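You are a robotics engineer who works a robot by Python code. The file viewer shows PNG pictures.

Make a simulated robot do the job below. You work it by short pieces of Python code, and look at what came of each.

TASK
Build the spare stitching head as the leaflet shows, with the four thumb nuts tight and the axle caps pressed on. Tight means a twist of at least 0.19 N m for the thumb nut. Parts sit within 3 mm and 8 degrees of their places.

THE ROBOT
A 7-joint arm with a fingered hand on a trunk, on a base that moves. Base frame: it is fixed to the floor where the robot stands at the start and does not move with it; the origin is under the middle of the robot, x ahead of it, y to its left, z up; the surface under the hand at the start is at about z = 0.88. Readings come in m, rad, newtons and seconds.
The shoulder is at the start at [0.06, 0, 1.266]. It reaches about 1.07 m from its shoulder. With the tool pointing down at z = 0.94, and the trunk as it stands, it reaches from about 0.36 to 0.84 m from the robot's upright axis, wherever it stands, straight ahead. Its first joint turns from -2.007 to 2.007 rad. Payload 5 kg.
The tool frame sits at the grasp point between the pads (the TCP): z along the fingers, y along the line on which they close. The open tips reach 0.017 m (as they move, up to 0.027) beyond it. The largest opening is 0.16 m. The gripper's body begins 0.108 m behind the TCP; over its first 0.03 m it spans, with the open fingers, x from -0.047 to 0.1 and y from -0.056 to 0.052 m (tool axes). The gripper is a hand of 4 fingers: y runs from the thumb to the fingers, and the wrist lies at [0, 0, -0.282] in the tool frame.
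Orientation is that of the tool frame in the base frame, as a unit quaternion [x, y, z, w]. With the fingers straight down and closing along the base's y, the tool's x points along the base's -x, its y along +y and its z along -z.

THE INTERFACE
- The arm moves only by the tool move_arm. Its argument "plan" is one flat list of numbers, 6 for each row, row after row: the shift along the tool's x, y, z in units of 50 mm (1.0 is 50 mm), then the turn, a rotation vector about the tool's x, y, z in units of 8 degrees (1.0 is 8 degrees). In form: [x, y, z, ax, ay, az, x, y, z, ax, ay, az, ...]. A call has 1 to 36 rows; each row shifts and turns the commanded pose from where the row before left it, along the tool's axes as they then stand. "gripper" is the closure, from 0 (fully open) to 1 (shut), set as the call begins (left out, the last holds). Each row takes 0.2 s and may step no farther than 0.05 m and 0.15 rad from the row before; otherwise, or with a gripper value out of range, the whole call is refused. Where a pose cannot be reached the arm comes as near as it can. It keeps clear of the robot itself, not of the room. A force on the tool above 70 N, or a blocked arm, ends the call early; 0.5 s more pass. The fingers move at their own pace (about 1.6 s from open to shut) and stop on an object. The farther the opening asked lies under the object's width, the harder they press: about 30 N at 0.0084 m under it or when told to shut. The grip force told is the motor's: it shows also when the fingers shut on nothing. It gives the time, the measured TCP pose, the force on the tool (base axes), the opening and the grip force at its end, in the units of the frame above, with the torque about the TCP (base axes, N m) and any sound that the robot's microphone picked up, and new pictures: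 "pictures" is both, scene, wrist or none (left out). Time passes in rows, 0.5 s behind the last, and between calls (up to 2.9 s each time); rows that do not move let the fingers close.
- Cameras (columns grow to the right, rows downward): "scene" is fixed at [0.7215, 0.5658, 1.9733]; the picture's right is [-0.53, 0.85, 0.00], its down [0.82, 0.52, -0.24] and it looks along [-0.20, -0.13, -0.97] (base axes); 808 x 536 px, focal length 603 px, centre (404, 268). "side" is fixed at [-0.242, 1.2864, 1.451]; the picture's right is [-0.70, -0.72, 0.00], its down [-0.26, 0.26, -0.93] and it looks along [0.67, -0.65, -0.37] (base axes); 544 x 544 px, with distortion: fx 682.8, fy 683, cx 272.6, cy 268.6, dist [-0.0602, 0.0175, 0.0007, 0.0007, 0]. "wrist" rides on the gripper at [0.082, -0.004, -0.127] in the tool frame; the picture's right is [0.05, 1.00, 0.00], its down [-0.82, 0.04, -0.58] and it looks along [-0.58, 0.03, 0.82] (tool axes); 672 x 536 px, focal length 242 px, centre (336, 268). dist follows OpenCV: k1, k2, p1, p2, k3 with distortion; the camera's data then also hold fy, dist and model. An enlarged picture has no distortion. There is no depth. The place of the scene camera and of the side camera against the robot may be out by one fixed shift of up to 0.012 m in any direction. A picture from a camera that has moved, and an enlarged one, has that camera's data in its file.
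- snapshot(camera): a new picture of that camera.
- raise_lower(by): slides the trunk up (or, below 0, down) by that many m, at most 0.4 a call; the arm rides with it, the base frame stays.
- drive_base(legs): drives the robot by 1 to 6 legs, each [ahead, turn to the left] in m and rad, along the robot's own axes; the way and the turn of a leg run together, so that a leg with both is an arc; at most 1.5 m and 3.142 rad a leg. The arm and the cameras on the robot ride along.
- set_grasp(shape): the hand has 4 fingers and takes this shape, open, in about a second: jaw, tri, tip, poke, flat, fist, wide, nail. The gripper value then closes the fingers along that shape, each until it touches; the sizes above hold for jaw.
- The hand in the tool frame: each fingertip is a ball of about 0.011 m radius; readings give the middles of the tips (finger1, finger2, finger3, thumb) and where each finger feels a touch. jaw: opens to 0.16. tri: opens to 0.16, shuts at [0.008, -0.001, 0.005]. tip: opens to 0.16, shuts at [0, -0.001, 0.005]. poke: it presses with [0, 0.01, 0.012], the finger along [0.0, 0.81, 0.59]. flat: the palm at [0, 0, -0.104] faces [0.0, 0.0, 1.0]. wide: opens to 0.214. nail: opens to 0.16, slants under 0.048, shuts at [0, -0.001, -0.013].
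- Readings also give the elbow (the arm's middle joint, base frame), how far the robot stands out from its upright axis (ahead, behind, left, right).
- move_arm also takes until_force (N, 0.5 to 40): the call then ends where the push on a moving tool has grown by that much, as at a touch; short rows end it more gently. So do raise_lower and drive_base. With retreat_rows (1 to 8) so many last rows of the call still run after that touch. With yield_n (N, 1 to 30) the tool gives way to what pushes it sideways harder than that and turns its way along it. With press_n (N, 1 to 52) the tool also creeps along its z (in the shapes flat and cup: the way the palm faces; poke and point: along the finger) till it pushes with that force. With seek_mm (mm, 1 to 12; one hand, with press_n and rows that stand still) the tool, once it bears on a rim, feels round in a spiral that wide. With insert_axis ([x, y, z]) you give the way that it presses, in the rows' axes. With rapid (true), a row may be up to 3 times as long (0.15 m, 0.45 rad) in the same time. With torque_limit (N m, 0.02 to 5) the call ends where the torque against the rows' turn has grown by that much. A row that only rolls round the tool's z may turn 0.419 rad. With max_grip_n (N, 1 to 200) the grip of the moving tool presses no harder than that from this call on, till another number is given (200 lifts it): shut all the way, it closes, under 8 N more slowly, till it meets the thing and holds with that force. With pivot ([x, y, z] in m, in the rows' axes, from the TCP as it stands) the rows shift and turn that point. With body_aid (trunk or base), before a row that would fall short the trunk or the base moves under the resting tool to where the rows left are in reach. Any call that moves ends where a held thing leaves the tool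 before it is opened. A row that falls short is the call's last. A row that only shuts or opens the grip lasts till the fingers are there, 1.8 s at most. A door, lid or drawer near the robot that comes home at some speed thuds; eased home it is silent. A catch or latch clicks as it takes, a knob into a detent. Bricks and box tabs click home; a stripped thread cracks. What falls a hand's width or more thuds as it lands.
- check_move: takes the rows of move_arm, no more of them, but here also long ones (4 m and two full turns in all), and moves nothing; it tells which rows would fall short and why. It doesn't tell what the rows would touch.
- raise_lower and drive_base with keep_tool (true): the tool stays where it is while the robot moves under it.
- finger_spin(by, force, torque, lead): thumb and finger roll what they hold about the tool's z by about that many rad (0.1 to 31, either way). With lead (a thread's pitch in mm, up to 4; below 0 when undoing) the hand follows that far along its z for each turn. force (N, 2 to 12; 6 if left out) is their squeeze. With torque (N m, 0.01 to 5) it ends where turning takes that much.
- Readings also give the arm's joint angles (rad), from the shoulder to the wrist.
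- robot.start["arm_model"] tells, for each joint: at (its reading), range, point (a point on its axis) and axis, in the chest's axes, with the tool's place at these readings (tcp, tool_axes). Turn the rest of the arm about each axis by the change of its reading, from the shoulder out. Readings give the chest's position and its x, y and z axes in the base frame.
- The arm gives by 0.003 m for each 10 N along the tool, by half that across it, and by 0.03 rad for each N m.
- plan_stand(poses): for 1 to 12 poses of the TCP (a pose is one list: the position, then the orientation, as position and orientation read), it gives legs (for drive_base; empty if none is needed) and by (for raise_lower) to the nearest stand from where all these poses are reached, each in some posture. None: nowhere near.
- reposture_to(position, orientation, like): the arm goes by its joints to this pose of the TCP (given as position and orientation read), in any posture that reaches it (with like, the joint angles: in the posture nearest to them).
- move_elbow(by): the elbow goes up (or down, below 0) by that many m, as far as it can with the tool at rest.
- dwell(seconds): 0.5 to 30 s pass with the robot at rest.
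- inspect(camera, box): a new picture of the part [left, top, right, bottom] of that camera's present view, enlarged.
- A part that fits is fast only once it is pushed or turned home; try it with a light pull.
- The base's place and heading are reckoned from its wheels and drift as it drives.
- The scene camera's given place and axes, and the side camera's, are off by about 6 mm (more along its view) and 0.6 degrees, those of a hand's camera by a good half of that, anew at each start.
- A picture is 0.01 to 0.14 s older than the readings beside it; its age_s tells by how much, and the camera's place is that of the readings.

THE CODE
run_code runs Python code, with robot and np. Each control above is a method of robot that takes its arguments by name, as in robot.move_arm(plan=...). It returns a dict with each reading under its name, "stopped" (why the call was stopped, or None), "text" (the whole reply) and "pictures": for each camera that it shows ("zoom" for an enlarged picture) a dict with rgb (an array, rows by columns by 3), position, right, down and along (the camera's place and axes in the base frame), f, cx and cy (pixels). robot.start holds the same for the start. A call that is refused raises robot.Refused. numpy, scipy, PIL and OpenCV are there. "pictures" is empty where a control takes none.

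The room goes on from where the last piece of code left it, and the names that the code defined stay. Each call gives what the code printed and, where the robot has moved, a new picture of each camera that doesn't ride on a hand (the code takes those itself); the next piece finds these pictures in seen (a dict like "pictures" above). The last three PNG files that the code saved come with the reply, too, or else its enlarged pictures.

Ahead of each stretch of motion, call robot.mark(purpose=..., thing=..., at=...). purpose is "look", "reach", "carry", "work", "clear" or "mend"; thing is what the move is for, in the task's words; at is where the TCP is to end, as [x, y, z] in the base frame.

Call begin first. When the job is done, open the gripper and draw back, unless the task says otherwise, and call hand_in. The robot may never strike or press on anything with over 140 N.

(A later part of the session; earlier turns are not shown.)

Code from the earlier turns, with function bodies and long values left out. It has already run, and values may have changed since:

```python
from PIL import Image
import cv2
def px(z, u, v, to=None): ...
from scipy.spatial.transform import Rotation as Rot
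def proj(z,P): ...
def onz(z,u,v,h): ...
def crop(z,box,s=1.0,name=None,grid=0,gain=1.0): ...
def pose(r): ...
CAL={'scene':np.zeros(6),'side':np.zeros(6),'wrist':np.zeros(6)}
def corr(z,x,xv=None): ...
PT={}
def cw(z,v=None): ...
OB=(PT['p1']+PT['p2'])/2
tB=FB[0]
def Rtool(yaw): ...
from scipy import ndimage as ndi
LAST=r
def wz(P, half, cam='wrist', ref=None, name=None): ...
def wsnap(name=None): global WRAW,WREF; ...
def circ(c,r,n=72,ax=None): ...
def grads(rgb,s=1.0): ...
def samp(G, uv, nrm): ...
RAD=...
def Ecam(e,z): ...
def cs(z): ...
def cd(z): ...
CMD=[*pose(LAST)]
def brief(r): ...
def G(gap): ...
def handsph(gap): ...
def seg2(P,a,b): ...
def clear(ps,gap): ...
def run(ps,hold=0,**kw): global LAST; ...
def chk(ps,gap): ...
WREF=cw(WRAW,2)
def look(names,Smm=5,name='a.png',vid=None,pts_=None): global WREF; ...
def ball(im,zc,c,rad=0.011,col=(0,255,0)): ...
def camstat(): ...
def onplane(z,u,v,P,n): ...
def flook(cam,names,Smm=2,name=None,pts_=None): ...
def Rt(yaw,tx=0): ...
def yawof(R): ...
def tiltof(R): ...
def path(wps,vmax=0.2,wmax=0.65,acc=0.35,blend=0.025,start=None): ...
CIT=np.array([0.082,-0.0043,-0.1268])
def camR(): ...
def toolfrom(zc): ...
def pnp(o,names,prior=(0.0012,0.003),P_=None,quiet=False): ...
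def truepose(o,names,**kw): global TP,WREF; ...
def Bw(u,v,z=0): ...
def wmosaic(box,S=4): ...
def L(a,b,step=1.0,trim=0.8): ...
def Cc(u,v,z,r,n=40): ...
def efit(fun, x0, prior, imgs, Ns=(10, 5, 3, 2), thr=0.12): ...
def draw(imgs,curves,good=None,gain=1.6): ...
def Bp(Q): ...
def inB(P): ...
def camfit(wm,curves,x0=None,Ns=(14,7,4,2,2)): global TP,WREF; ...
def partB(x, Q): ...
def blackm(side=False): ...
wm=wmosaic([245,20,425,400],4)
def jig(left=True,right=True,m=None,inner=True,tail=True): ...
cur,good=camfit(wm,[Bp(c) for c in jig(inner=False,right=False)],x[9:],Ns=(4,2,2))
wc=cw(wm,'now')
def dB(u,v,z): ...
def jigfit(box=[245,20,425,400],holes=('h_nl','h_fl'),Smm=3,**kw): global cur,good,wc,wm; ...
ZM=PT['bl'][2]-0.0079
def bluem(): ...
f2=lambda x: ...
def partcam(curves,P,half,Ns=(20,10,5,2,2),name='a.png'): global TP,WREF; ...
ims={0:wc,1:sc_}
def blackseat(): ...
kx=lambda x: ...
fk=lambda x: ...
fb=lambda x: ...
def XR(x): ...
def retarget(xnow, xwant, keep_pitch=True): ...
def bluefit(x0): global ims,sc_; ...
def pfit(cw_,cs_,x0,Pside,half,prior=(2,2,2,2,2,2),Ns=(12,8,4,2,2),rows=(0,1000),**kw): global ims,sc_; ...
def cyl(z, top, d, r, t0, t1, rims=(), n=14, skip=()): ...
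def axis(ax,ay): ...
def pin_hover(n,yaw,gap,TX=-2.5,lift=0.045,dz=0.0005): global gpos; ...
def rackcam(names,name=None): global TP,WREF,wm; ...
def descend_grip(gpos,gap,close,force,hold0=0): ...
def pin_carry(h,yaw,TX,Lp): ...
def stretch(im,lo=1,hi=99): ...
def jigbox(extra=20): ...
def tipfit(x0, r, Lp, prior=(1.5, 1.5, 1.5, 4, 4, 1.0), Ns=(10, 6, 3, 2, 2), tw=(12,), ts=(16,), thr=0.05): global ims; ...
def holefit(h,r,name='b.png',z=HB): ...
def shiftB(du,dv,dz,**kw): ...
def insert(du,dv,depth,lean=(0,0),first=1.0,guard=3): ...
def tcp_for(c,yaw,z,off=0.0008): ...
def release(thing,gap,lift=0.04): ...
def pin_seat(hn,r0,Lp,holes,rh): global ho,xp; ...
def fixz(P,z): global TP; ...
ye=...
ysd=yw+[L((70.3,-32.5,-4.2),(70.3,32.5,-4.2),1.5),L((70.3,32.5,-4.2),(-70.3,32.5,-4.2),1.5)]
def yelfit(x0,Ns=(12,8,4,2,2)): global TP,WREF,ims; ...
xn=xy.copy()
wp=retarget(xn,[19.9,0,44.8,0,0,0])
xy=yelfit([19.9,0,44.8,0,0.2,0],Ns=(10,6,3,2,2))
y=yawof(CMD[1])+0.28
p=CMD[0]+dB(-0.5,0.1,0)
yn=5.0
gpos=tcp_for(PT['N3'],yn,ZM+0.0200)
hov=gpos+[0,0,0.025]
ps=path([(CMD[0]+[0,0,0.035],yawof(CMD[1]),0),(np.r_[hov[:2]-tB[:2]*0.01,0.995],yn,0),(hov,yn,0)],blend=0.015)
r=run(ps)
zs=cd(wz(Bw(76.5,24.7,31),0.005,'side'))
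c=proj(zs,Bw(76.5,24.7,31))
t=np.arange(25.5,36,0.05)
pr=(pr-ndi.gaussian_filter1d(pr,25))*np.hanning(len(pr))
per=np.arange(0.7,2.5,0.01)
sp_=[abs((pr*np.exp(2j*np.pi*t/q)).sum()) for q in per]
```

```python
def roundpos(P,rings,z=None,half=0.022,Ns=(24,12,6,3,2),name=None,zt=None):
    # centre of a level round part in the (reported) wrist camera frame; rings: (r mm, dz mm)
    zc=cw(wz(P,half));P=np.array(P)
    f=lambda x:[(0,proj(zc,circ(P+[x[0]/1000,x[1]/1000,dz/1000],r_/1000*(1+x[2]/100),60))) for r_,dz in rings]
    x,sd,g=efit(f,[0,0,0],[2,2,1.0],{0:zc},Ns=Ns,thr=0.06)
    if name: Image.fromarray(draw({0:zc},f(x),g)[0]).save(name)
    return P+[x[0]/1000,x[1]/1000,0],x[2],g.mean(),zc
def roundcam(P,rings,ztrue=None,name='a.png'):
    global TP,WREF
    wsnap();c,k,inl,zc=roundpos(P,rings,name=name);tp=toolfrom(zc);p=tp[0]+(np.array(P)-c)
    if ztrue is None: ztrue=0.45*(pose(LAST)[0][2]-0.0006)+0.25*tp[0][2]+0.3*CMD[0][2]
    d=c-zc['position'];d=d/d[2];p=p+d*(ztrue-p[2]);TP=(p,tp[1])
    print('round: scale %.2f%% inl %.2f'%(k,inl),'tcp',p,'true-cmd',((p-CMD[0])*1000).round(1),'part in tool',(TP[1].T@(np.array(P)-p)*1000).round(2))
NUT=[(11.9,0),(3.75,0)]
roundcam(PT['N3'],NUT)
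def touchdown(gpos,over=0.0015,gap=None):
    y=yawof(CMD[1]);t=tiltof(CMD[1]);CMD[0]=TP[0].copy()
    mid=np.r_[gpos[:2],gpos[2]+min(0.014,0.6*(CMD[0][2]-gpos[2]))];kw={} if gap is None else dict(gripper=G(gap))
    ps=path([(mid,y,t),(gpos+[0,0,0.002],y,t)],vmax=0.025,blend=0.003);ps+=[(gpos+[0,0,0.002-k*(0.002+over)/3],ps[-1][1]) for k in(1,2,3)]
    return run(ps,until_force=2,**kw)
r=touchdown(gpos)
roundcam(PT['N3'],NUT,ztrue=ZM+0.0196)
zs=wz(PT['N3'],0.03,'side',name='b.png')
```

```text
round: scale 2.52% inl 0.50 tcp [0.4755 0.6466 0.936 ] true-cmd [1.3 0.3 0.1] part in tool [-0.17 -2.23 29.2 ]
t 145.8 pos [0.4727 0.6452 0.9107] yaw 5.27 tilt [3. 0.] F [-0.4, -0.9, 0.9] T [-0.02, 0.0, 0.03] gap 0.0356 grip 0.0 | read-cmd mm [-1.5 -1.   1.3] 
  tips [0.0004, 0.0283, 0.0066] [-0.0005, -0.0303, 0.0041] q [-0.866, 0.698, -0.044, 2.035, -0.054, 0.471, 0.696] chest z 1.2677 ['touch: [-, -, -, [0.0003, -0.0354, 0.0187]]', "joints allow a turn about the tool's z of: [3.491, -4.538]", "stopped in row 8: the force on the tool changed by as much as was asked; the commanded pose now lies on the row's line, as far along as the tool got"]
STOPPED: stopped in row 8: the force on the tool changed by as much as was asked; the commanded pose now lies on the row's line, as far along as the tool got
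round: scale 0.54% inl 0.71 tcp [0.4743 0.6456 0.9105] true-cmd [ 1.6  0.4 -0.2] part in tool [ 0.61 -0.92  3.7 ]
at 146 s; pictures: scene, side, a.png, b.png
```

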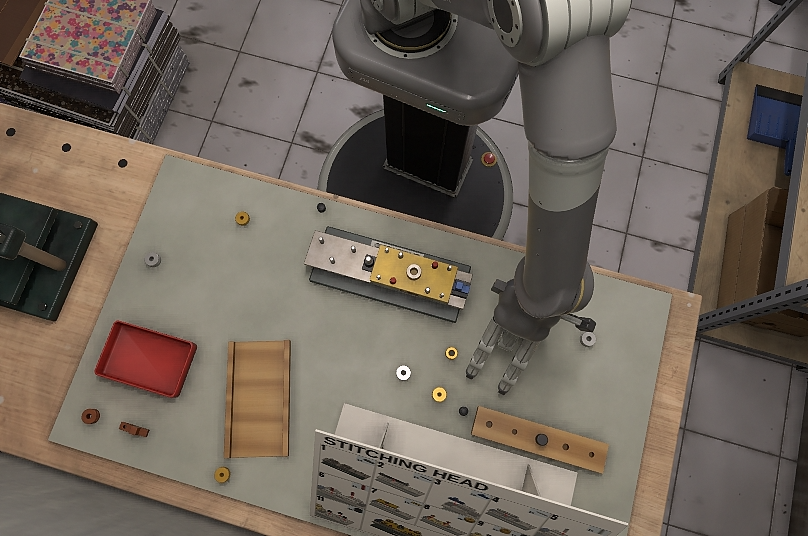

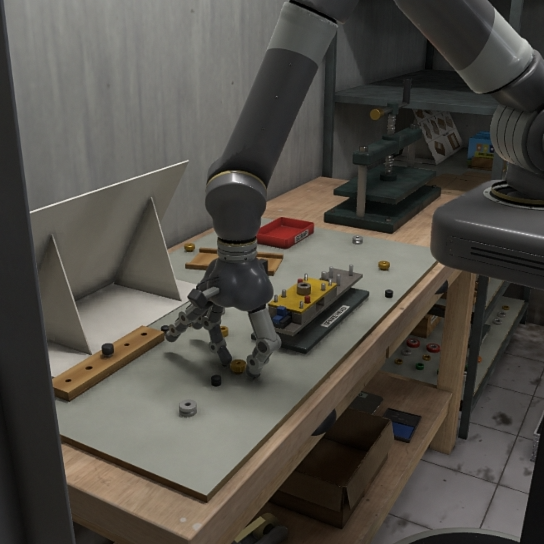

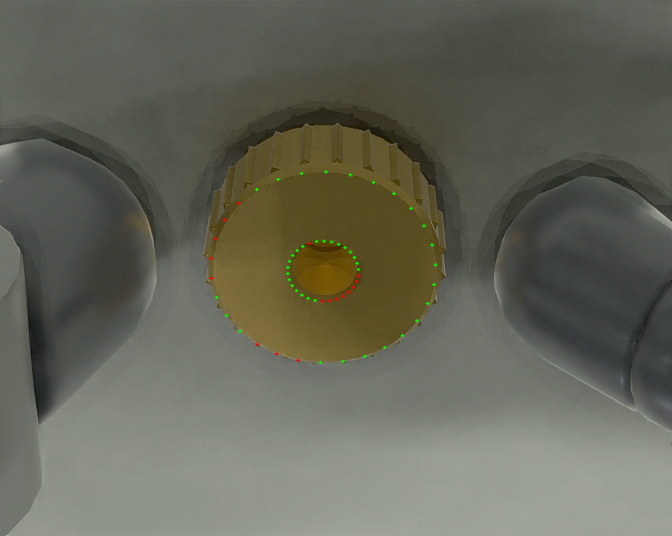

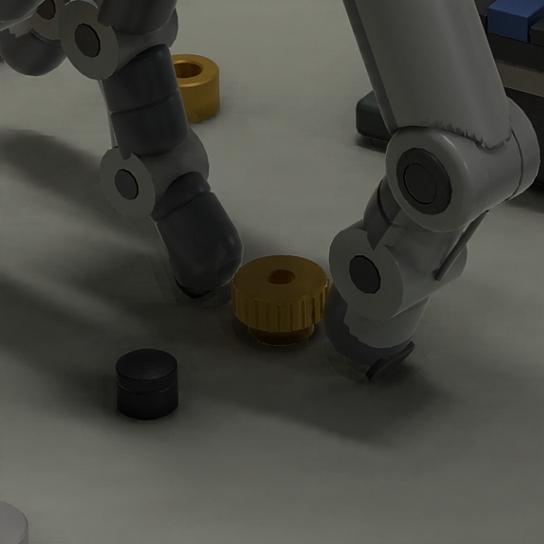

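```python
CMD[0]=TP[0].copy()
r=run([],hold=1,gripper=G(0.016),max_grip_n=10)
STUD=dict(nr=(-36.6,24.72),fr=(-36.6,-24.72),nl=(76.5,24.72),fl=(76.5,-24.72))
robot.mark(purpose='carry',thing='thumb nut',at=[float(x) for x in Bw(*STUD['nl'],55)])
hov=tcp_for(Bw(*STUD['nl']),yn,OB[2]+0.0615)
ps=path([(CMD[0]+[0,0,0.075],yn,0),(np.r_[hov[:2],1.012],yn,0),(hov,yn,0)],blend=0.012,vmax=0.15,acc=0.3);chk(ps,0.025)
r=run(ps)
wsnap('b.png');zt=wz(hov-[0,0,0.015],0.035,name='a.png');zs=wz(hov-[0,0,0.018],0.02,'side',name='c.png')
```

```text
t 147.3 pos [0.4726 0.6453 0.9105] yaw 5.27 tilt [3. 0.] F [-0.3, -0.3, 0.1] T [0.03, 0.03, -0.02] gap 0.0238 grip 10.2 | read-cmd mm [-1.7 -0.3  0. ] 
  tips [-0.0004, 0.0193, 0.0049] [-0.0004, -0.0226, 0.0027] q [-0.864, 0.698, -0.042, 2.035, -0.054, 0.471, 0.696] chest z 1.2677 ['mean force: [-0.08, -0.04, 0.24]', 'touch: [-, [0.0003, 0.0118, 0.0043], -, [-0.0001, -0.0128, 0.003]]', "joints allow a turn about the tool's z of: [3.491, -4.538]"]
rows 11 leaflet clearance 0.131 every row is in reach
t 150.0 pos [0.4699 0.5027 0.9942] yaw 5.43 tilt [3. 0.] F [0.1, -0.3, -0.9] T [0.03, 0.01, -0.01] gap 0.0232 grip 9.5 | read-cmd mm [-1.5  0.9  0.1] 
  tips [-0.0004, 0.0193, 0.0049] [-0.0004, -0.0226, 0.0027] q [-0.672, 0.337, -0.073, 2.388, -0.065, 0.483, 0.471] chest z 1.2677 ['touch: [-, [-0.0005, 0.0112, 0.0054], -, [0.0002, -0.0137, 0.0042]]', "joints allow a turn about the tool's z of: [4.363, -4.363]"]
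at 150 s; pictures: scene, side, b.png, a.png, c.png
```

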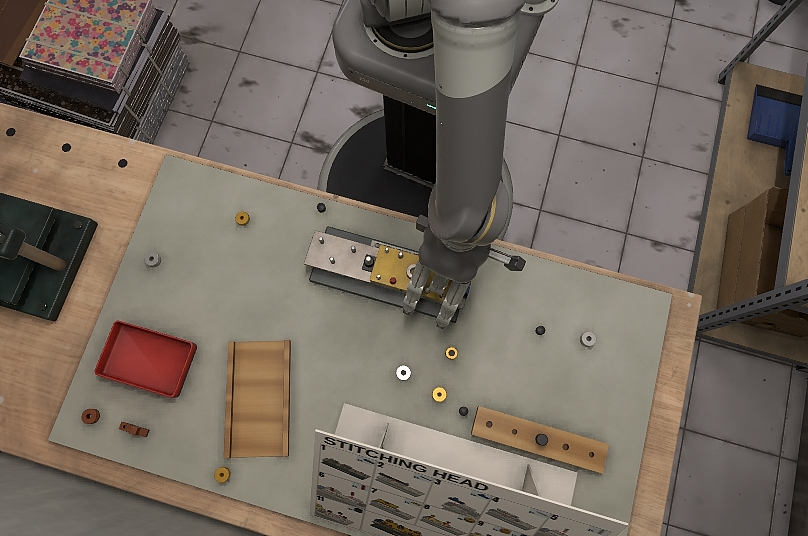

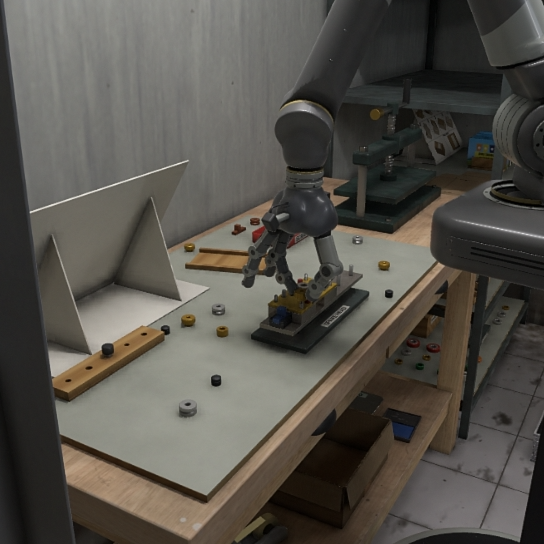

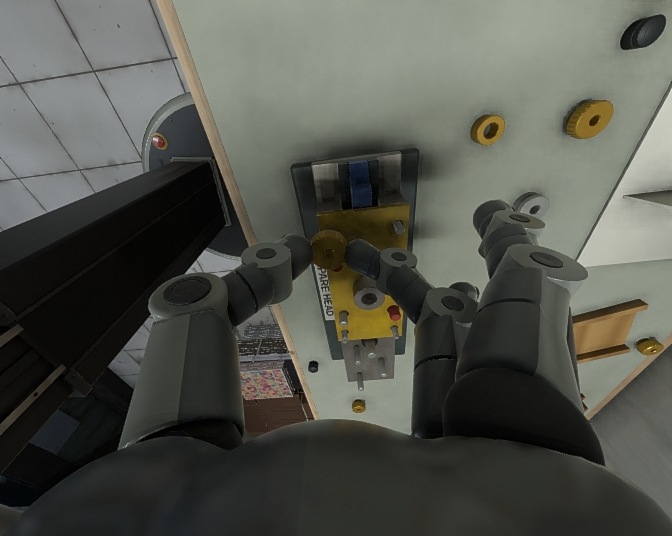

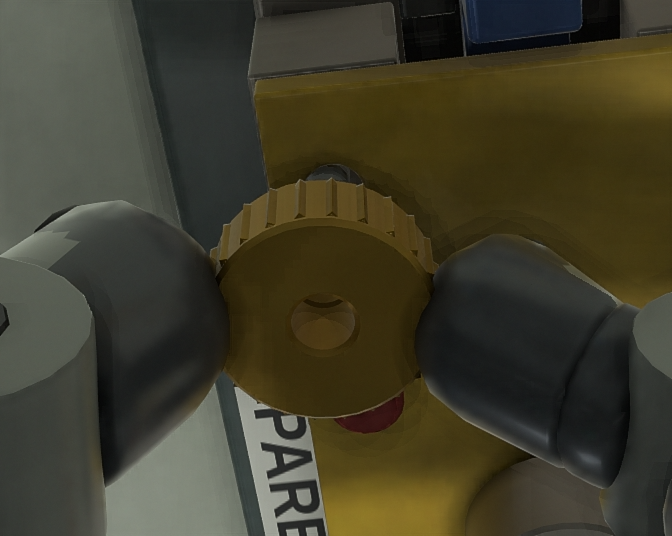

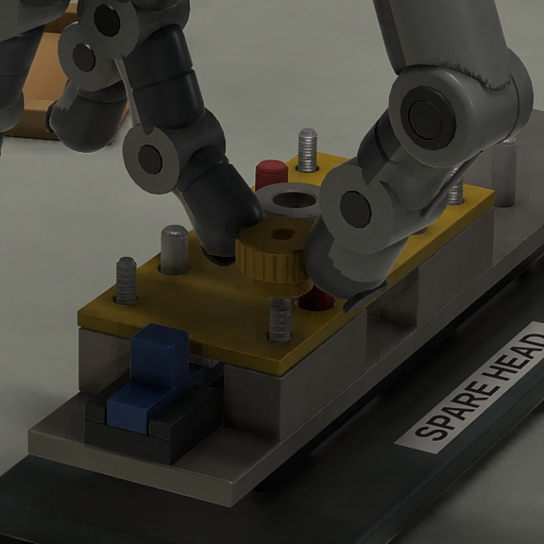

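```python
sd_=cd(wz(Bw(20,0,24),0.055,'side'));sn=cs(wz(Bw(0,0,24),0.05,'scene'))
yx=lambda x:[x[0],x[1],x[3],0,0,x[2]]
f=lambda x:[(1,proj(sd_,partB(yx(x),c))) for c in ysd[:4]+ysd[-2:]]+[(2,proj(sn,partB(yx(x),c))) for c in ye]
XY,sd,g=efit(f,[19.95,0,0,24.25],[.5,.5,.4,.1],{1:sd_,2:sn},Ns=(4,2,2));print(XY.round(2),sd.round(2),g.mean())
def refcurves():
    j=jig(left=False,right=False);return [Bp(c) for c in j[:4]+j[-3:]]+[partB(yx(XY),c) for c in ye]
def refcam(extra=[],show=None):
    global wm,wc,cur,good
    wsnap();camstat()
    uv=proj(WREF,Bp(np.array([[u,v,z] for u in(119,-175) for v in(-33,33) for z in(0,24)])))
    box=[int(max(0,uv[:,0].min()-10)),int(max(0,uv[:,1].min()-10)),int(min(672,uv[:,0].max()+10)),int(min(420,uv[:,1].max()+10))]
    wm=wmosaic(box,4)
    cur,good=camfit(wm,refcurves()+extra,None,Ns=(18,10,6,3,2,2));wc=cw(wm,'now')
    if show: Image.fromarray(draw({0:wc},cur,good)[0]).save(show)
def nutm(z,top,d,side):
    if side: return cyl(z,top,d,12.2,1.2,9.5,[(0,11.9,'far'),(0,3.75,'all'),(10.2,12.1,'nearm'),(15.6,8.0,'nearm')],10)+cyl(z,top,d,8.3,13.3,15,[],5)
    return cyl(z,top,d,0,0,0,[(0,11.9,'farm'),(0,11.9,'nearm'),(0,3.75,'all'),(10.0,12.1,'nearm')])
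def roundfit(model,x0,prior=(1.5,1.5,1.5,3,3),Ns=(12,8,4,2,2),H=8,size=20):
    global ims
    P=Bp(x0[:3])-[0,0,H/1000]
    ims={0:cw(wz(P,0.022),'now'),1:cd(wz(P,0.012,'side'))}
    f=lambda x:[(k,c) for k in(0,1) for c in model(ims[k],Bp(x[:3]),axis(x[3],x[4]),k)]
    x,sd,g=efit(f,x0,prior,ims,Ns=Ns,thr=0.05);print('ROUND top',x.round(2),sd.round(2),'inl %.2f'%g.mean())
    o=[]
    for k,z in ims.items():
        c=proj(z,P);h=size/1000*z['f']/((P-z['position'])@z['along'])
        zz=crop(z,[c[0]-h,c[1]-h,c[0]+h,c[1]+h],200/h);im=stretch(zz['rgb']);i=0
        for kk,uv in f(x):
            if kk==k:
                for j,q in enumerate(uv):
                    q=px(z,*q,zz);cv2.circle(im,(int(q[0]),int(q[1])),1,(0,255,0) if g[i+j] else (255,0,0),-1)
            i+=len(uv)
        o.append(im[:392,:392])
    Image.fromarray(np.hstack(o)).save('a.png');return x
refcam(show='b.png')
t=inB(TP[0]+TP[1]@[0.0004,-0.0014,0.0035]);xn=roundfit(nutm,np.r_[t,0,0])
```

```text
[19.11 -0.21  0.27 24.26] [0.1  0.08 0.09 0.07] 0.4264705882352941
cam [ 0.33 -1.1   0.12  1.01 -0.99  1.85] sd [0.39 0.21 0.18 0.83 1.74 1.11] inl 257/434
true tcp B [75.95 24.41 60.05] yaw 5.42 tx -0.16 pitch 0.13 true-read [ 1.2 -1.4 -1.6] true-cmd [-0.4 -0.5 -1.4]
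ROUND top [77.23 25.11 57.39 -0.16  0.3 ] [0.1  0.08 0.15 0.48 0.73] inl 0.62
at 150 s; pictures: b.png, a.png
```

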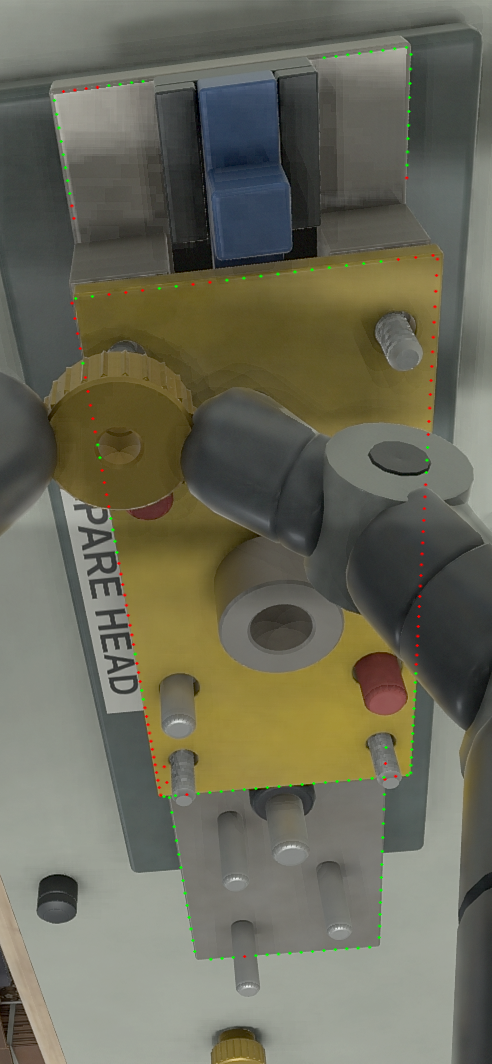

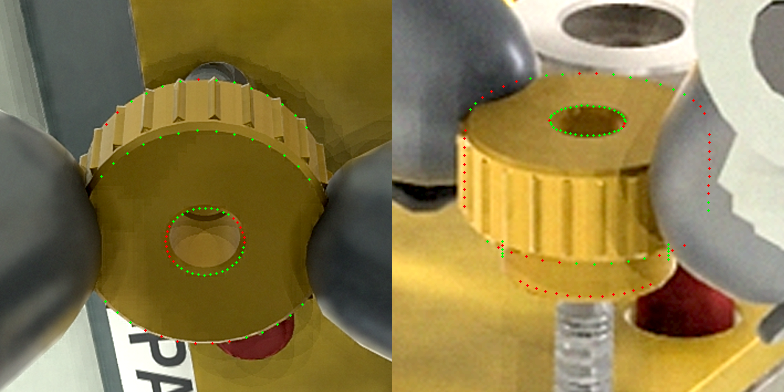

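```python
CMD[0]=TP[0].copy()
a=shiftB(-0.7,-0.45,-2.5);b=shiftB(-0.85,-0.4,-17)
r=run(path([a,b],vmax=0.01,blend=0.0005),until_force=2)
refcam();t=inB(TP[0]+TP[1]@[0.0012,-0.0008,0.0027]);xn=roundfit(nutm,np.r_[t,0,0])
```

```text
t 152.2 pos [0.4704 0.5017 0.9828] yaw 5.27 tilt [ 1. -1.] F [-1.3, 0.6, 0.2] T [-0.04, -0.01, 0.01] gap 0.0233 grip 10.2 | read-cmd mm [-1.3  1.2  7.2] 
  tips [-0.0004, 0.0193, 0.0049] [0.0002, -0.0225, 0.0039] q [-0.667, 0.37, -0.068, 2.388, -0.049, 0.443, 0.476] chest z 1.2677 ['touch: [-, [-0.0002, 0.011, 0.0039], -, [0.0002, -0.0127, 0.0038]]', "joints allow a turn about the tool's z of: [4.189, -4.363]", "stopped in row 8: the force on the tool changed by as much as was asked; the commanded pose now lies on the row's line, as far along as the tool got"]
STOPPED: stopped in row 8: the force on the tool changed by as much as was asked; the commanded pose now lies on the row's line, as far along as the tool got
cam [ 1.5  -1.79  2.78 -0.13 -0.27  0.17] sd [0.35 0.18 0.16 0.75 1.7  1.05] inl 276/434
true tcp B [75.77 23.97 48.  ] yaw 5.40 tx -0.07 pitch 0.11 true-read [ 1.1 -0.5 -2.2] true-cmd [ 1.1 -0.5 -2.2]
ROUND top [76.99 25.05 45.26  0.41 -1.03] [0.1  0.07 0.14 0.42 0.67] inl 0.61
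at 152 s; pictures: scene, side, a.png
```

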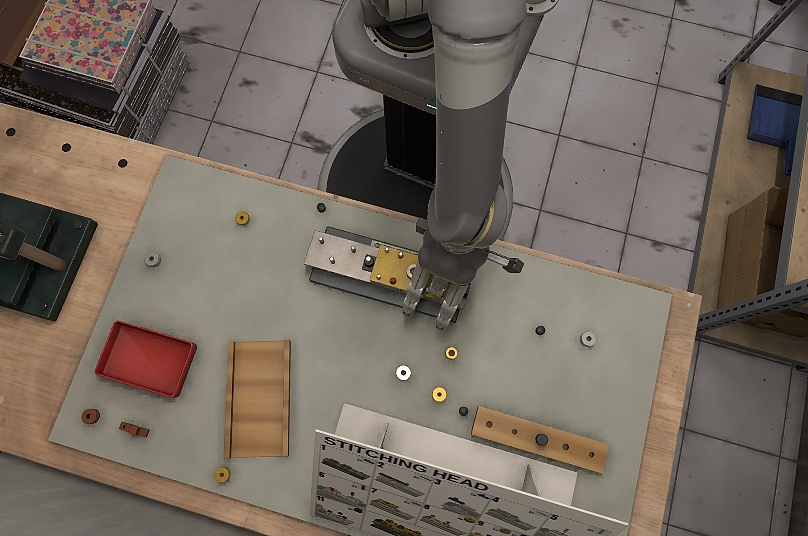

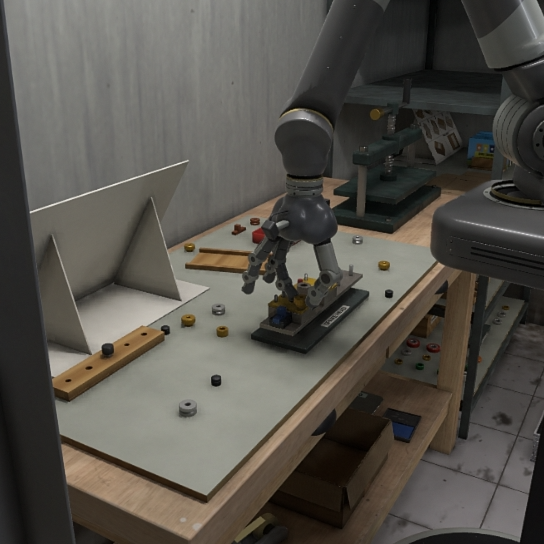

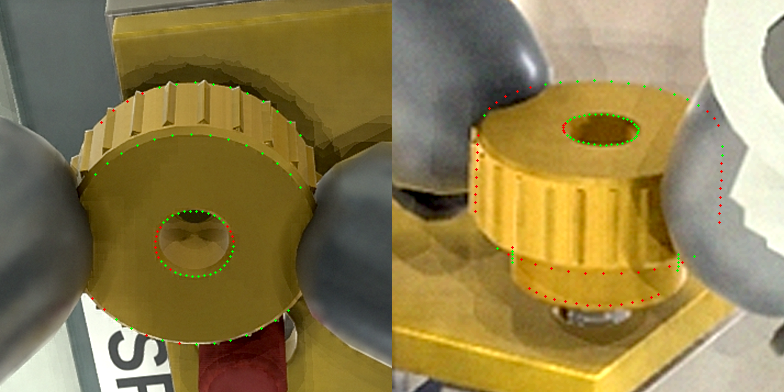

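```python
robot.mark(purpose='work',thing='thumb nut',at=[float(x) for x in TP[0]-[0,0,0.0045]])
def spin(**kw):
    global LAST
    r=robot.finger_spin(**kw);LAST=r;brief(r);return r
r=spin(by=12.5,force=6,torque=0.12,lead=0.9)
CMD[0]=pose(r)[0]
refcam();xn=roundfit(nutm,[76.6,24.8,43.3,0,0]);print(r['fingertips'])
```

```text
t 196.5 pos [0.4716 0.502  0.9954] yaw 14.47 tilt [10. -3.] F [1.2, 0.0, 1.4] T [0.0, -0.03, 0.01] gap 0.0023 grip 6.8 | read-cmd mm [ 1.2  0.3 12.6] 
  tips [0.0007, 0.013, 0.0061] [0.0, -0.0116, 0.0036] q [-0.965, 0.358, -0.387, 2.388, 0.171, 0.501, 0.086] chest z 1.2677 ['mean force: [-0.38, -0.38, 1.63]', 'touch: [-, [0.0004, 0.0101, 0.0176], -, [0.0048, -0.0135, 0.0178]]', 'fingers rolled: 6.074', 'strokes: 6', 'stopped: the grip shut on nothing']
cam [2.15 0.2  2.87 1.41 0.22 1.3 ] sd [0.36 0.29 0.2  1.05 1.58 1.18] inl 218/434
true tcp B [72.19 22.45 59.1 ] yaw 14.50 tx -0.39 pitch -0.36 true-read [ 2.4 -3.9 -3.7] true-cmd [ 2.4 -3.9 -3.7]
ROUND top [75.1  24.7  43.46 -0.07  0.26] [0.11 0.11 0.18 0.61 0.89] inl 0.51
[[0.0305, 0.099, 0.0032], [0.0007, 0.013, 0.0061], [-0.0297, 0.1019, 0.0007], [0.0, -0.0116, 0.0036]]
at 197 s; pictures: scene, side, a.png
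```

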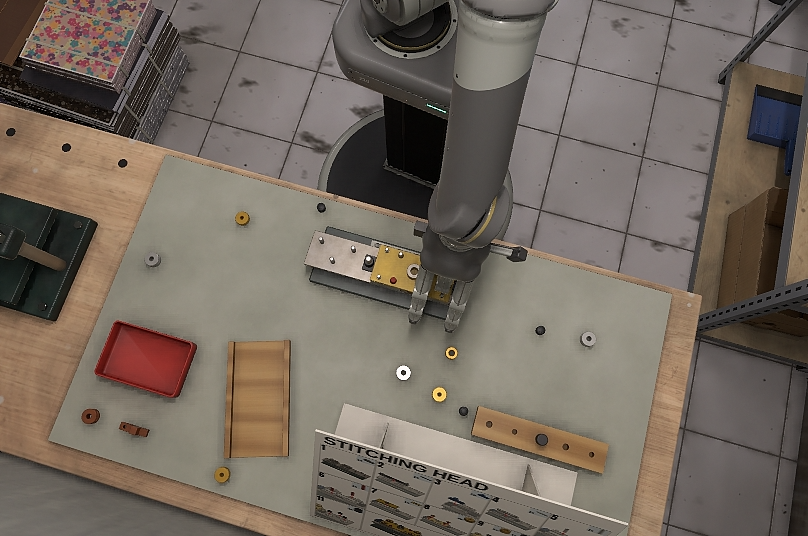

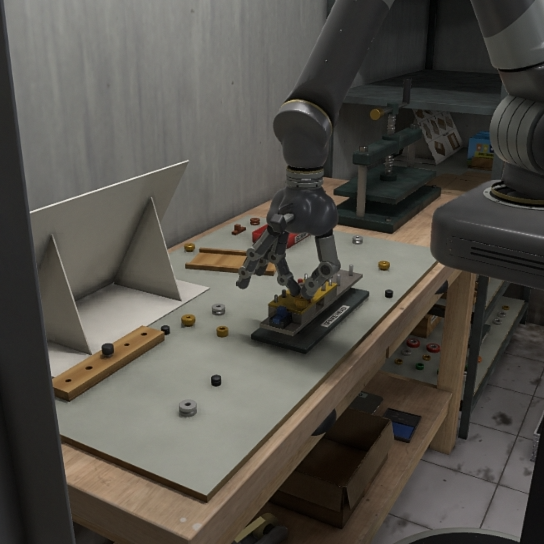

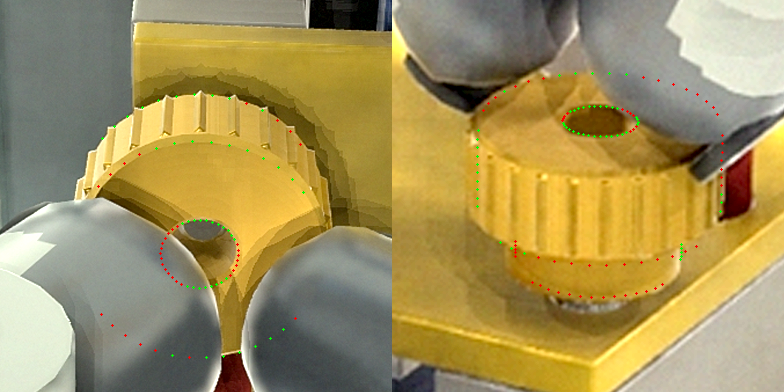

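```python
def nutz(s,z0,name='a.png'):
    P=Bw(*STUD[s],z0-8);z=cd(wz(P,0.012,'side'))
    def m(x):
        top=Bw(STUD[s][0],STUD[s][1],x[0])+np.array(z['right'])*x[1]/1000;d=axis(0,0)
        return [(0,c) for c in cyl(z,top,d,12.45,1.2,9.5,[(0,11.9,'near'),(0,3.75,'all'),(10.2,12.1,'nearm'),(15.7,8.2,'nearm')],10)]
    best=None
    for dz in(-1.2,0,1.2):
        x,sd,g=efit(m,[z0+dz,0],[2,.5],{0:z},Ns=(4,3,2,2),thr=0.05)
        if best is None or g.mean()>best[2].mean(): best=(x,sd,g)
    x,sd,g=best;print('nut',s,'top z %.2f side %.2f inl %.2f'%(x[0],x[1],g.mean()))
    if name:
        c=proj(z,P);zz=crop(z,[c[0]-85,c[1]-70,c[0]+85,c[1]+70],3);im=stretch(zz['rgb'])
        for j,q in enumerate(np.vstack([u for k,u in m(x)])): q=px(z,*q,zz);cv2.circle(im,(int(q[0]),int(q[1])),1,(0,255,0) if g[j] else (255,0,0),-1)
        Image.fromarray(im).save(name)
    return x[0]
nutz('nl',44)
zs=wz(Bw(20,0,30),0.06,'side',name='b.png');zs=wz(Bw(0,0,30),0.05,'scene',name='c.png')
print(LAST['text'])
```

```text
nut nl top z 43.67 side 0.75 inl 0.63
clock: 196.5
position: [0.4716, 0.502, 0.9954]
orientation: [0.612, 0.79, 0.002, 0.005]
ft_force: [1.2, 0.0, 1.4]
mean force: [-0.38, -0.38, 1.63]
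ft_torque: [0.0, -0.03, 0.01]
finger_gap: 0.0023
gripper_force: 6.8
shape: tip
fingertips: [[0.0305, 0.099, 0.0032], [0.0007, 0.013, 0.0061], [-0.0297, 0.1019, 0.0007], [0.0, -0.0116, 0.0036]]
touch: [-, [0.0004, 0.0101, 0.0176], -, [0.0048, -0.0135, 0.0178]]
joint angles: [-0.965, 0.358, -0.387, 2.388, 0.171, 0.501, 0.086]
elbow: [0.2924, 0.4021, 1.6184]
trunk travel left (down, up): [-0.876, 0.114]
robot x, y, heading: [0.1395, 0.2484, 0.14]
stands out: [0.479, 0.302, 0.345, 0.345]
chest position: [0.1449, 0.2497, 1.2677]
chest axes: [[0.9906, 0.1369, -0.0001], [-0.1369, 0.9906, -0.0001], [0.0001, 0.0001, 1.0]]
fingers rolled: 6.074
strokes: 6
stopped: the grip shut on nothing
at 197 s; pictures: a.png, b.png, c.png
```

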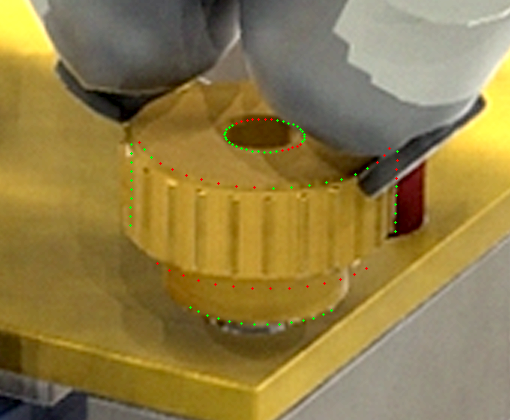

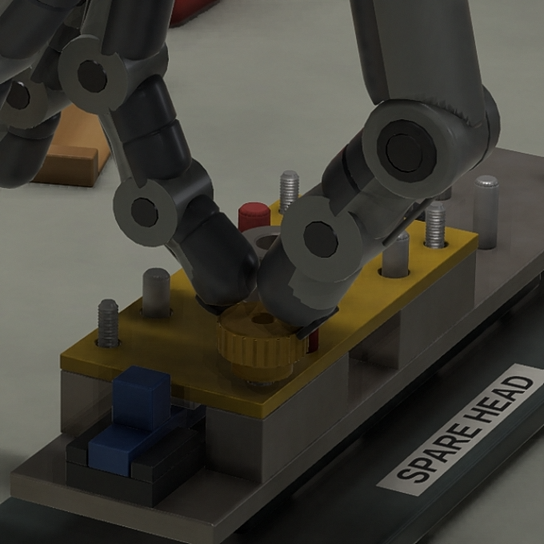

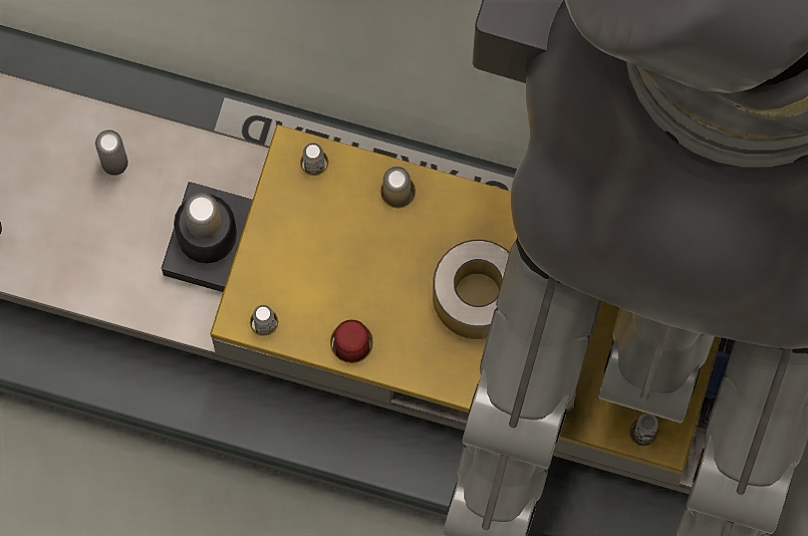

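```python
RAD.update(ax1=2.9,ax2=2.9,ax3=2.9,st_nr=2.0,st_fr=2.0,st_fl=2.0,st_nl=2.0)
def jigpose(name='a.png',Ns=(8,4,2,2)):
    sn=cs(robot.inspect(camera='scene',box=[298,215,478,335])['pictures']['zoom']);sd_=cd(wz(Bw(-20,0,0),0.11,'side'))
    j=jig(left=False,right=False);cv_=j[:4]+j[-3:]
    ext=[L((118.9,32.4,-.4),(-175,32.4,-.4),3),L((118.9,32.4,-7.5),(-175,32.4,-7.5),3),L((118.9,32.4,-7.5),(118.9,-32.4,-7.5),2)]
    f=lambda x:[(0,proj(sn,partB([x[0],x[1],0,0,0,x[2]],c))) for c in cv_]+[(1,proj(sd_,partB([x[0],x[1],0,0,0,x[2]],c))) for c in cv_[:4]+ext[:1]]
    x,sd,g=efit(f,[0,0,0],[2,2,1],{0:sn,1:sd_},Ns=Ns);print('jig',x.round(2),sd.round(2),g.mean())
    D=draw({0:sn,1:sd_},f(x),g)
    if name: Image.fromarray(np.hstack([D[0],D[1][:536]])).save(name)
    return x
xj=jigpose()
f=flook('scene',['ax1','ax2','ax3','st_nr','st_fr','st_fl','R2','ring'],Smm=3,name='b.png')
for n in f: print(n,(inB(onz(cs(f[n][0]),*f[n][1],PT[n][2]))-inB(PT[n])).round(2))
```

```text
jig [-0.8  -0.1  -0.07] [0.12 0.08 0.04] 0.6404833836858006
ax1 [1.8 2.2] s1.38 k0.90 | ax2 [0.8 2.6] s1.46 k0.89 | ax3 [1. 2.] s1.50 k0.89 | st_nr [1.  0.2] s1.77 k0.97 | st_fr [0.4 0.8] s1.81 k0.98 | st_fl [2.8 0.6] s0.79 k1.11 | R2 [0.8 0.4] s1.96 k1.04 | ring [0.6 0.6] s1.72 k1.02 | 
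ax1 [ 0.72 -0.49  0.  ]
ax2 [ 0.46 -0.68  0.  ]
ax3 [ 0.46 -0.5   0.  ]
st_nr [0.29 0.02 0.  ]
st_fr [ 0.18 -0.19  0.  ]
st_fl [ 0.81  0.05 -0.  ]
R2 [ 0.26 -0.05  0.  ]
ring [ 0.22 -0.12  0.  ]
at 197 s; pictures: a.png, b.png
```

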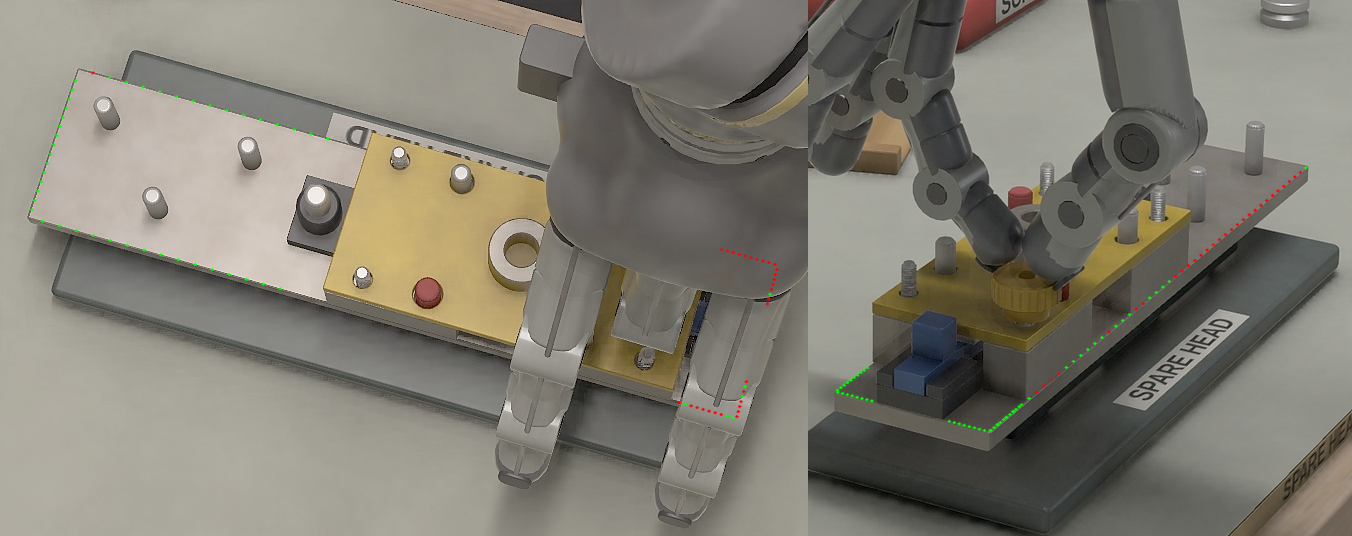

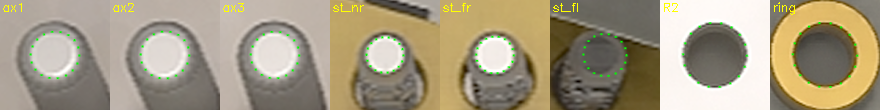

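```python
def toolcam(z):
    # the same picture with the camera given in the tool frame
    Rr=camR();d=dict(z);d.update(position=CIT,right=Rr[0],down=Rr[1],along=Rr[2]);return corr(d,CAL['wrist'])
def intool(rings,c0,half=0.022,Ns=(24,12,6,3,2),name='a.png',zs=0.0):
    wsnap();p,R=pose(LAST);z=toolcam(wz(p+R@(np.array(c0)/1000),half))
    f=lambda x:[(0,c) for c in cyl(z,np.array([x[0],x[1],c0[2]+x[2]])/1000,np.array([0,0,1.]),0,0,0,rings)]
    best=None
    for dx,dy in[(0,0),(2,0),(-2,0),(0,2),(0,-2)]:
        x,sd,g=efit(f,[c0[0]+dx,c0[1]+dy,0],[3,3,max(zs,1e-3)],{0:z},Ns=Ns,thr=0.06)
        if best is None or g.mean()>best[2].mean(): best=(x,sd,g)
    x,sd,g=best;print('in tool',(x+[0,0,c0[2]]).round(2),'inl %.2f'%g.mean())
    if name: Image.fromarray(draw({0:z},f(x),g)[0]).save(name)
    return x+[0,0,c0[2]]
c=intool([(0,11.9,'near'),(0,3.75,'near'),(9.3,12.2,'nearm')],[2,-2,17.7])
p,R=pose(LAST);print('tcp from nut',inB(Bw(*STUD['nl'],43.7)-R@c/1000))
```

```text
in tool [ 2.38 -2.23 17.7 ] inl 0.35
tcp from nut [74.1904 22.683  61.4327]
at 197 s; pictures: a.png
```

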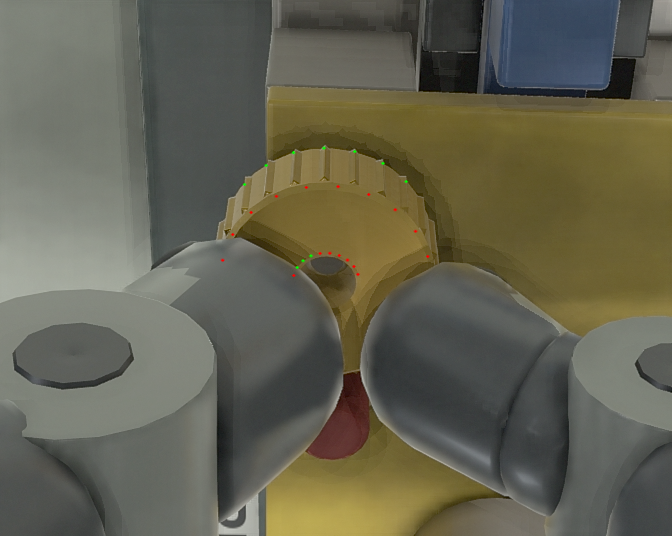

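```python
robot.mark(purpose='mend',thing='thumb nut',at=[float(x) for x in Bw(*STUD['nl'],61)])
p,R=pose(LAST);CMD[0]=Bw(*STUD['nl'],43.7)-R@np.array([2.8,-2.3,17.7])/1000;CMD[1]=Rot.from_rotvec(0.7*Rot.from_matrix(R@Rtool(yawof(R)).T).as_rotvec()).as_matrix()@Rtool(yawof(R))
y=yawof(R);c0=tcp_for(Bw(*STUD['nl']),y,OB[2]+0.0632,0.0005)
ps=[(CMD[0]+[0,0,0.0018],CMD[1].copy())];ps+=path([(c0,y,0)],vmax=0.012,start=ps[0])
r=run(ps,gripper=1.0,max_grip_n=3)
def rollrows(a,vmax=0.3):
    n=max(2,int(np.ceil(abs(a)/vmax))+2);w=np.ones(n);w[0]=w[-1]=0.35
    if n>4: w[1]=w[-2]=0.75
    w=w/w.sum()*a;return [x for t in w for x in [0,0,0,0,0,float(t/np.radians(8))]]
def roll(a,pre=0,vmax=0.3,post=[],head=[],**kw):
    global LAST
    r=robot.move_arm(plan=list(head)+[0.0]*6*pre+rollrows(a,vmax)+list(post),**kw);LAST=r
    CMD[1]=CMD[1]@Rot.from_euler('z',a).as_matrix();brief(r)
    if r['stopped']: print('STOPPED',r['stopped'])
    return r
robot.mark(purpose='work',thing='thumb nut',at=[float(x) for x in Bw(*STUD['nl'],58)])
r=roll(3.7,pre=4,press_n=4);print(r['fingertips'])
nutz('nl',43.2)
wsnap();zt=wz(Bw(*STUD['nl'],43),0.022,name='b.png')
```

```text
t 197.6 pos [0.4709 0.5028 0.9968] yaw 14.38 tilt [-1. -4.] F [2.1, -2.4, 0.9] T [-0.07, 0.01, 0.0] gap 0.0020 grip 3.0 | read-cmd mm [-0.2  1.   1. ] 
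  tips [-0.0001, 0.0144, 0.0074] [0.0004, -0.0109, 0.0035] q [-0.962, 0.354, -0.382, 2.384, 0.171, 0.518, 0.079] chest z 1.2677 ['touch: [-, [-0.001, 0.0122, 0.0187], -, [0.004, -0.0129, 0.0181]]', "joints allow a turn about the tool's z of: [4.538, -4.189]"]
t 202.0 pos [0.4685 0.503  0.9937] yaw -197.41 tilt [-3.  0.] F [-0.2, 3.0, 3.6] T [0.02, 0.01, 0.03] gap 0.0021 grip 2.4 | read-cmd mm [-2.6  1.2 -2.1] 
  tips [0.0006, 0.0149, 0.006] [0.0004, -0.0109, 0.0035] q [-1.688, 0.798, -1.23, 2.384, 0.885, 0.976, 2.934] chest z 1.2677 ['touch: [-, [-0.0013, 0.0108, 0.0182], -, [0.0011, -0.0122, 0.0181]]', "joints allow a turn about the tool's z of: [0.698, -6.283]"]
[[0.0298, 0.1092, -0.0039], [0.0006, 0.0149, 0.006], [-0.0306, 0.1098, -0.003], [0.0004, -0.0109, 0.0035]]
nut nl top z 43.47 side -0.04 inl 0.51
at 202 s; pictures: scene, side, a.png, b.png
```

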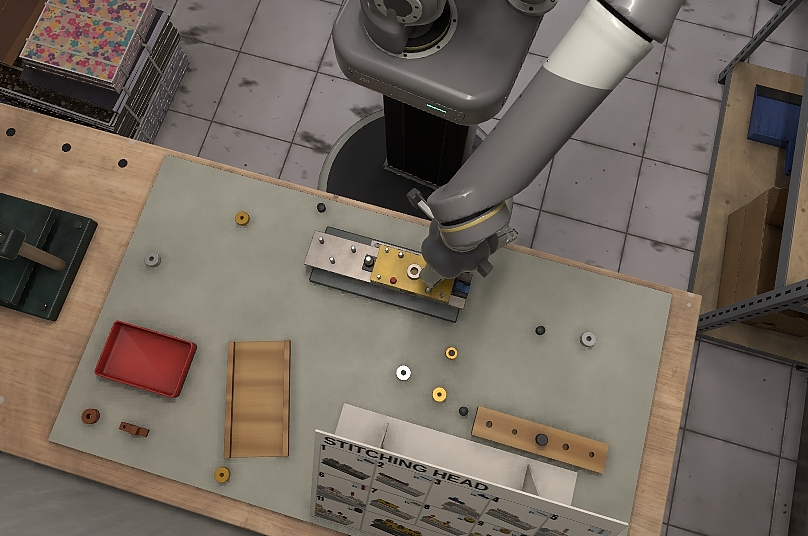

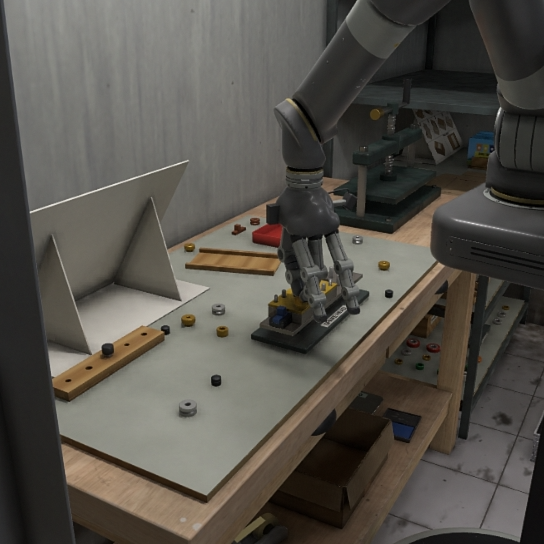

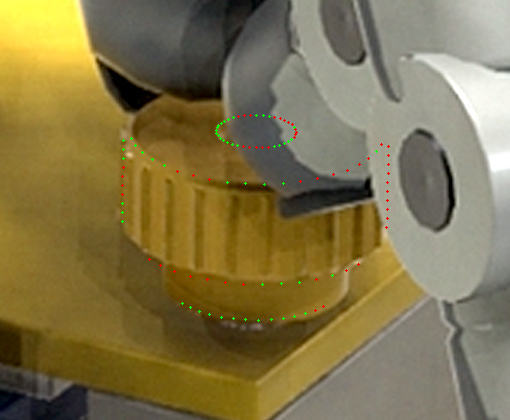

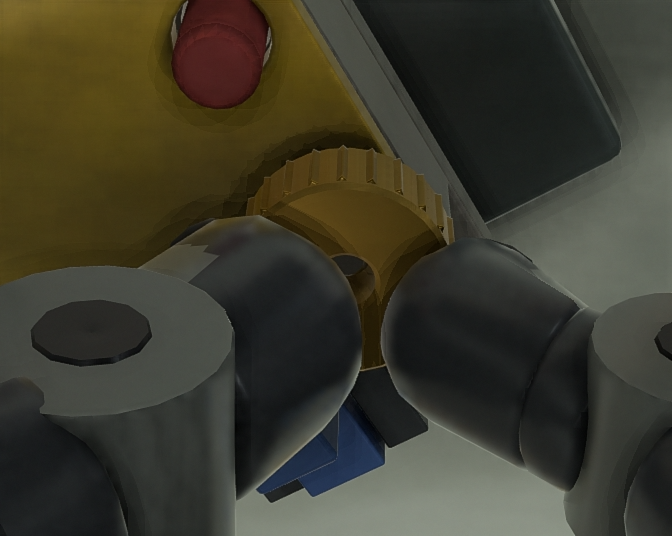

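```python
def hubprof(z,s,zz):
    G_=grads(z['rgb'],0.8);out=[]
    for h in zz:
        c=cyl(z,Bw(*STUD[s],h),axis(0,0),0,0,0,[(0,8.2,'nearm')])[0];t=np.gradient(c,axis=0);n=np.stack([t[:,1],-t[:,0]],1);n/=np.linalg.norm(n,axis=1)[:,None]
        im=z['rgb'].astype(np.float32);v=cv2.remap(im,(c[None,:,0]-.5).astype(np.float32),(c[None,:,1]-.5).astype(np.float32),cv2.INTER_CUBIC)[0].mean(0)
        out.append(np.r_[samp(G_,c[None],n[None]).mean(),v])
    return np.array(out)
def sidepair(zs_,s,name):
    o=[]
    for z in zs_:
        c=proj(z,Bw(*STUD[s],33));zz=crop(z,[int(c[0])-60,int(c[1])-55,int(c[0])+60,int(c[1])+50],4);im=stretch(zz['rgb'])
        for h in range(24,33): 
            q=cyl(zz,Bw(*STUD[s],h),axis(0,0),0,0,0,[(0,8.2,'nearm')])[0][6:8].mean(0);cv2.line(im,(int(q[0])-4,int(q[1])),(int(q[0])+4,int(q[1])),(255,0,0) if h in(24,28) else (0,0,255),1)
        o.append(im)
    Image.fromarray(np.hstack(o)).save(name)
znow=cd(wz(Bw(*STUD['nl'],35),0.012,'side'))
zz=np.arange(24,38,0.1)
for z in(ims[1],znow):
    pr=hubprof(z,'nl',zz)[:,0];pk=[i for i in range(1,len(zz)-1) if pr[i]>pr[i-1] and pr[i]>pr[i+1] and pr[i]>0.1];print([(round(zz[i],1),round(float(pr[i]),2)) for i in pk])
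sidepair([ims[1],znow],'nl','a.png');print(LAST['elbow'],LAST['stands out'])
```

```text
[(np.float64(24.1), 0.37), (np.float64(24.4), 0.39), (np.float64(24.7), 0.39), (np.float64(25.2), 0.43), (np.float64(26.9), 0.31), (np.float64(27.2), 0.3), (np.float64(27.8), 0.62), (np.float64(29.9), 0.11), (np.float64(32.5), 0.44)]
[(np.float64(24.7), 0.36), (np.float64(25.0), 0.37), (np.float64(27.4), 0.68), (np.float64(30.3), 0.1), (np.float64(31.8), 0.56), (np.float64(32.4), 0.17), (np.float64(34.6), 0.16)]
[0.167, 0.5445, 1.5279] [0.426, 0.302, 0.373, 0.345]
at 202 s; pictures: a.png
```

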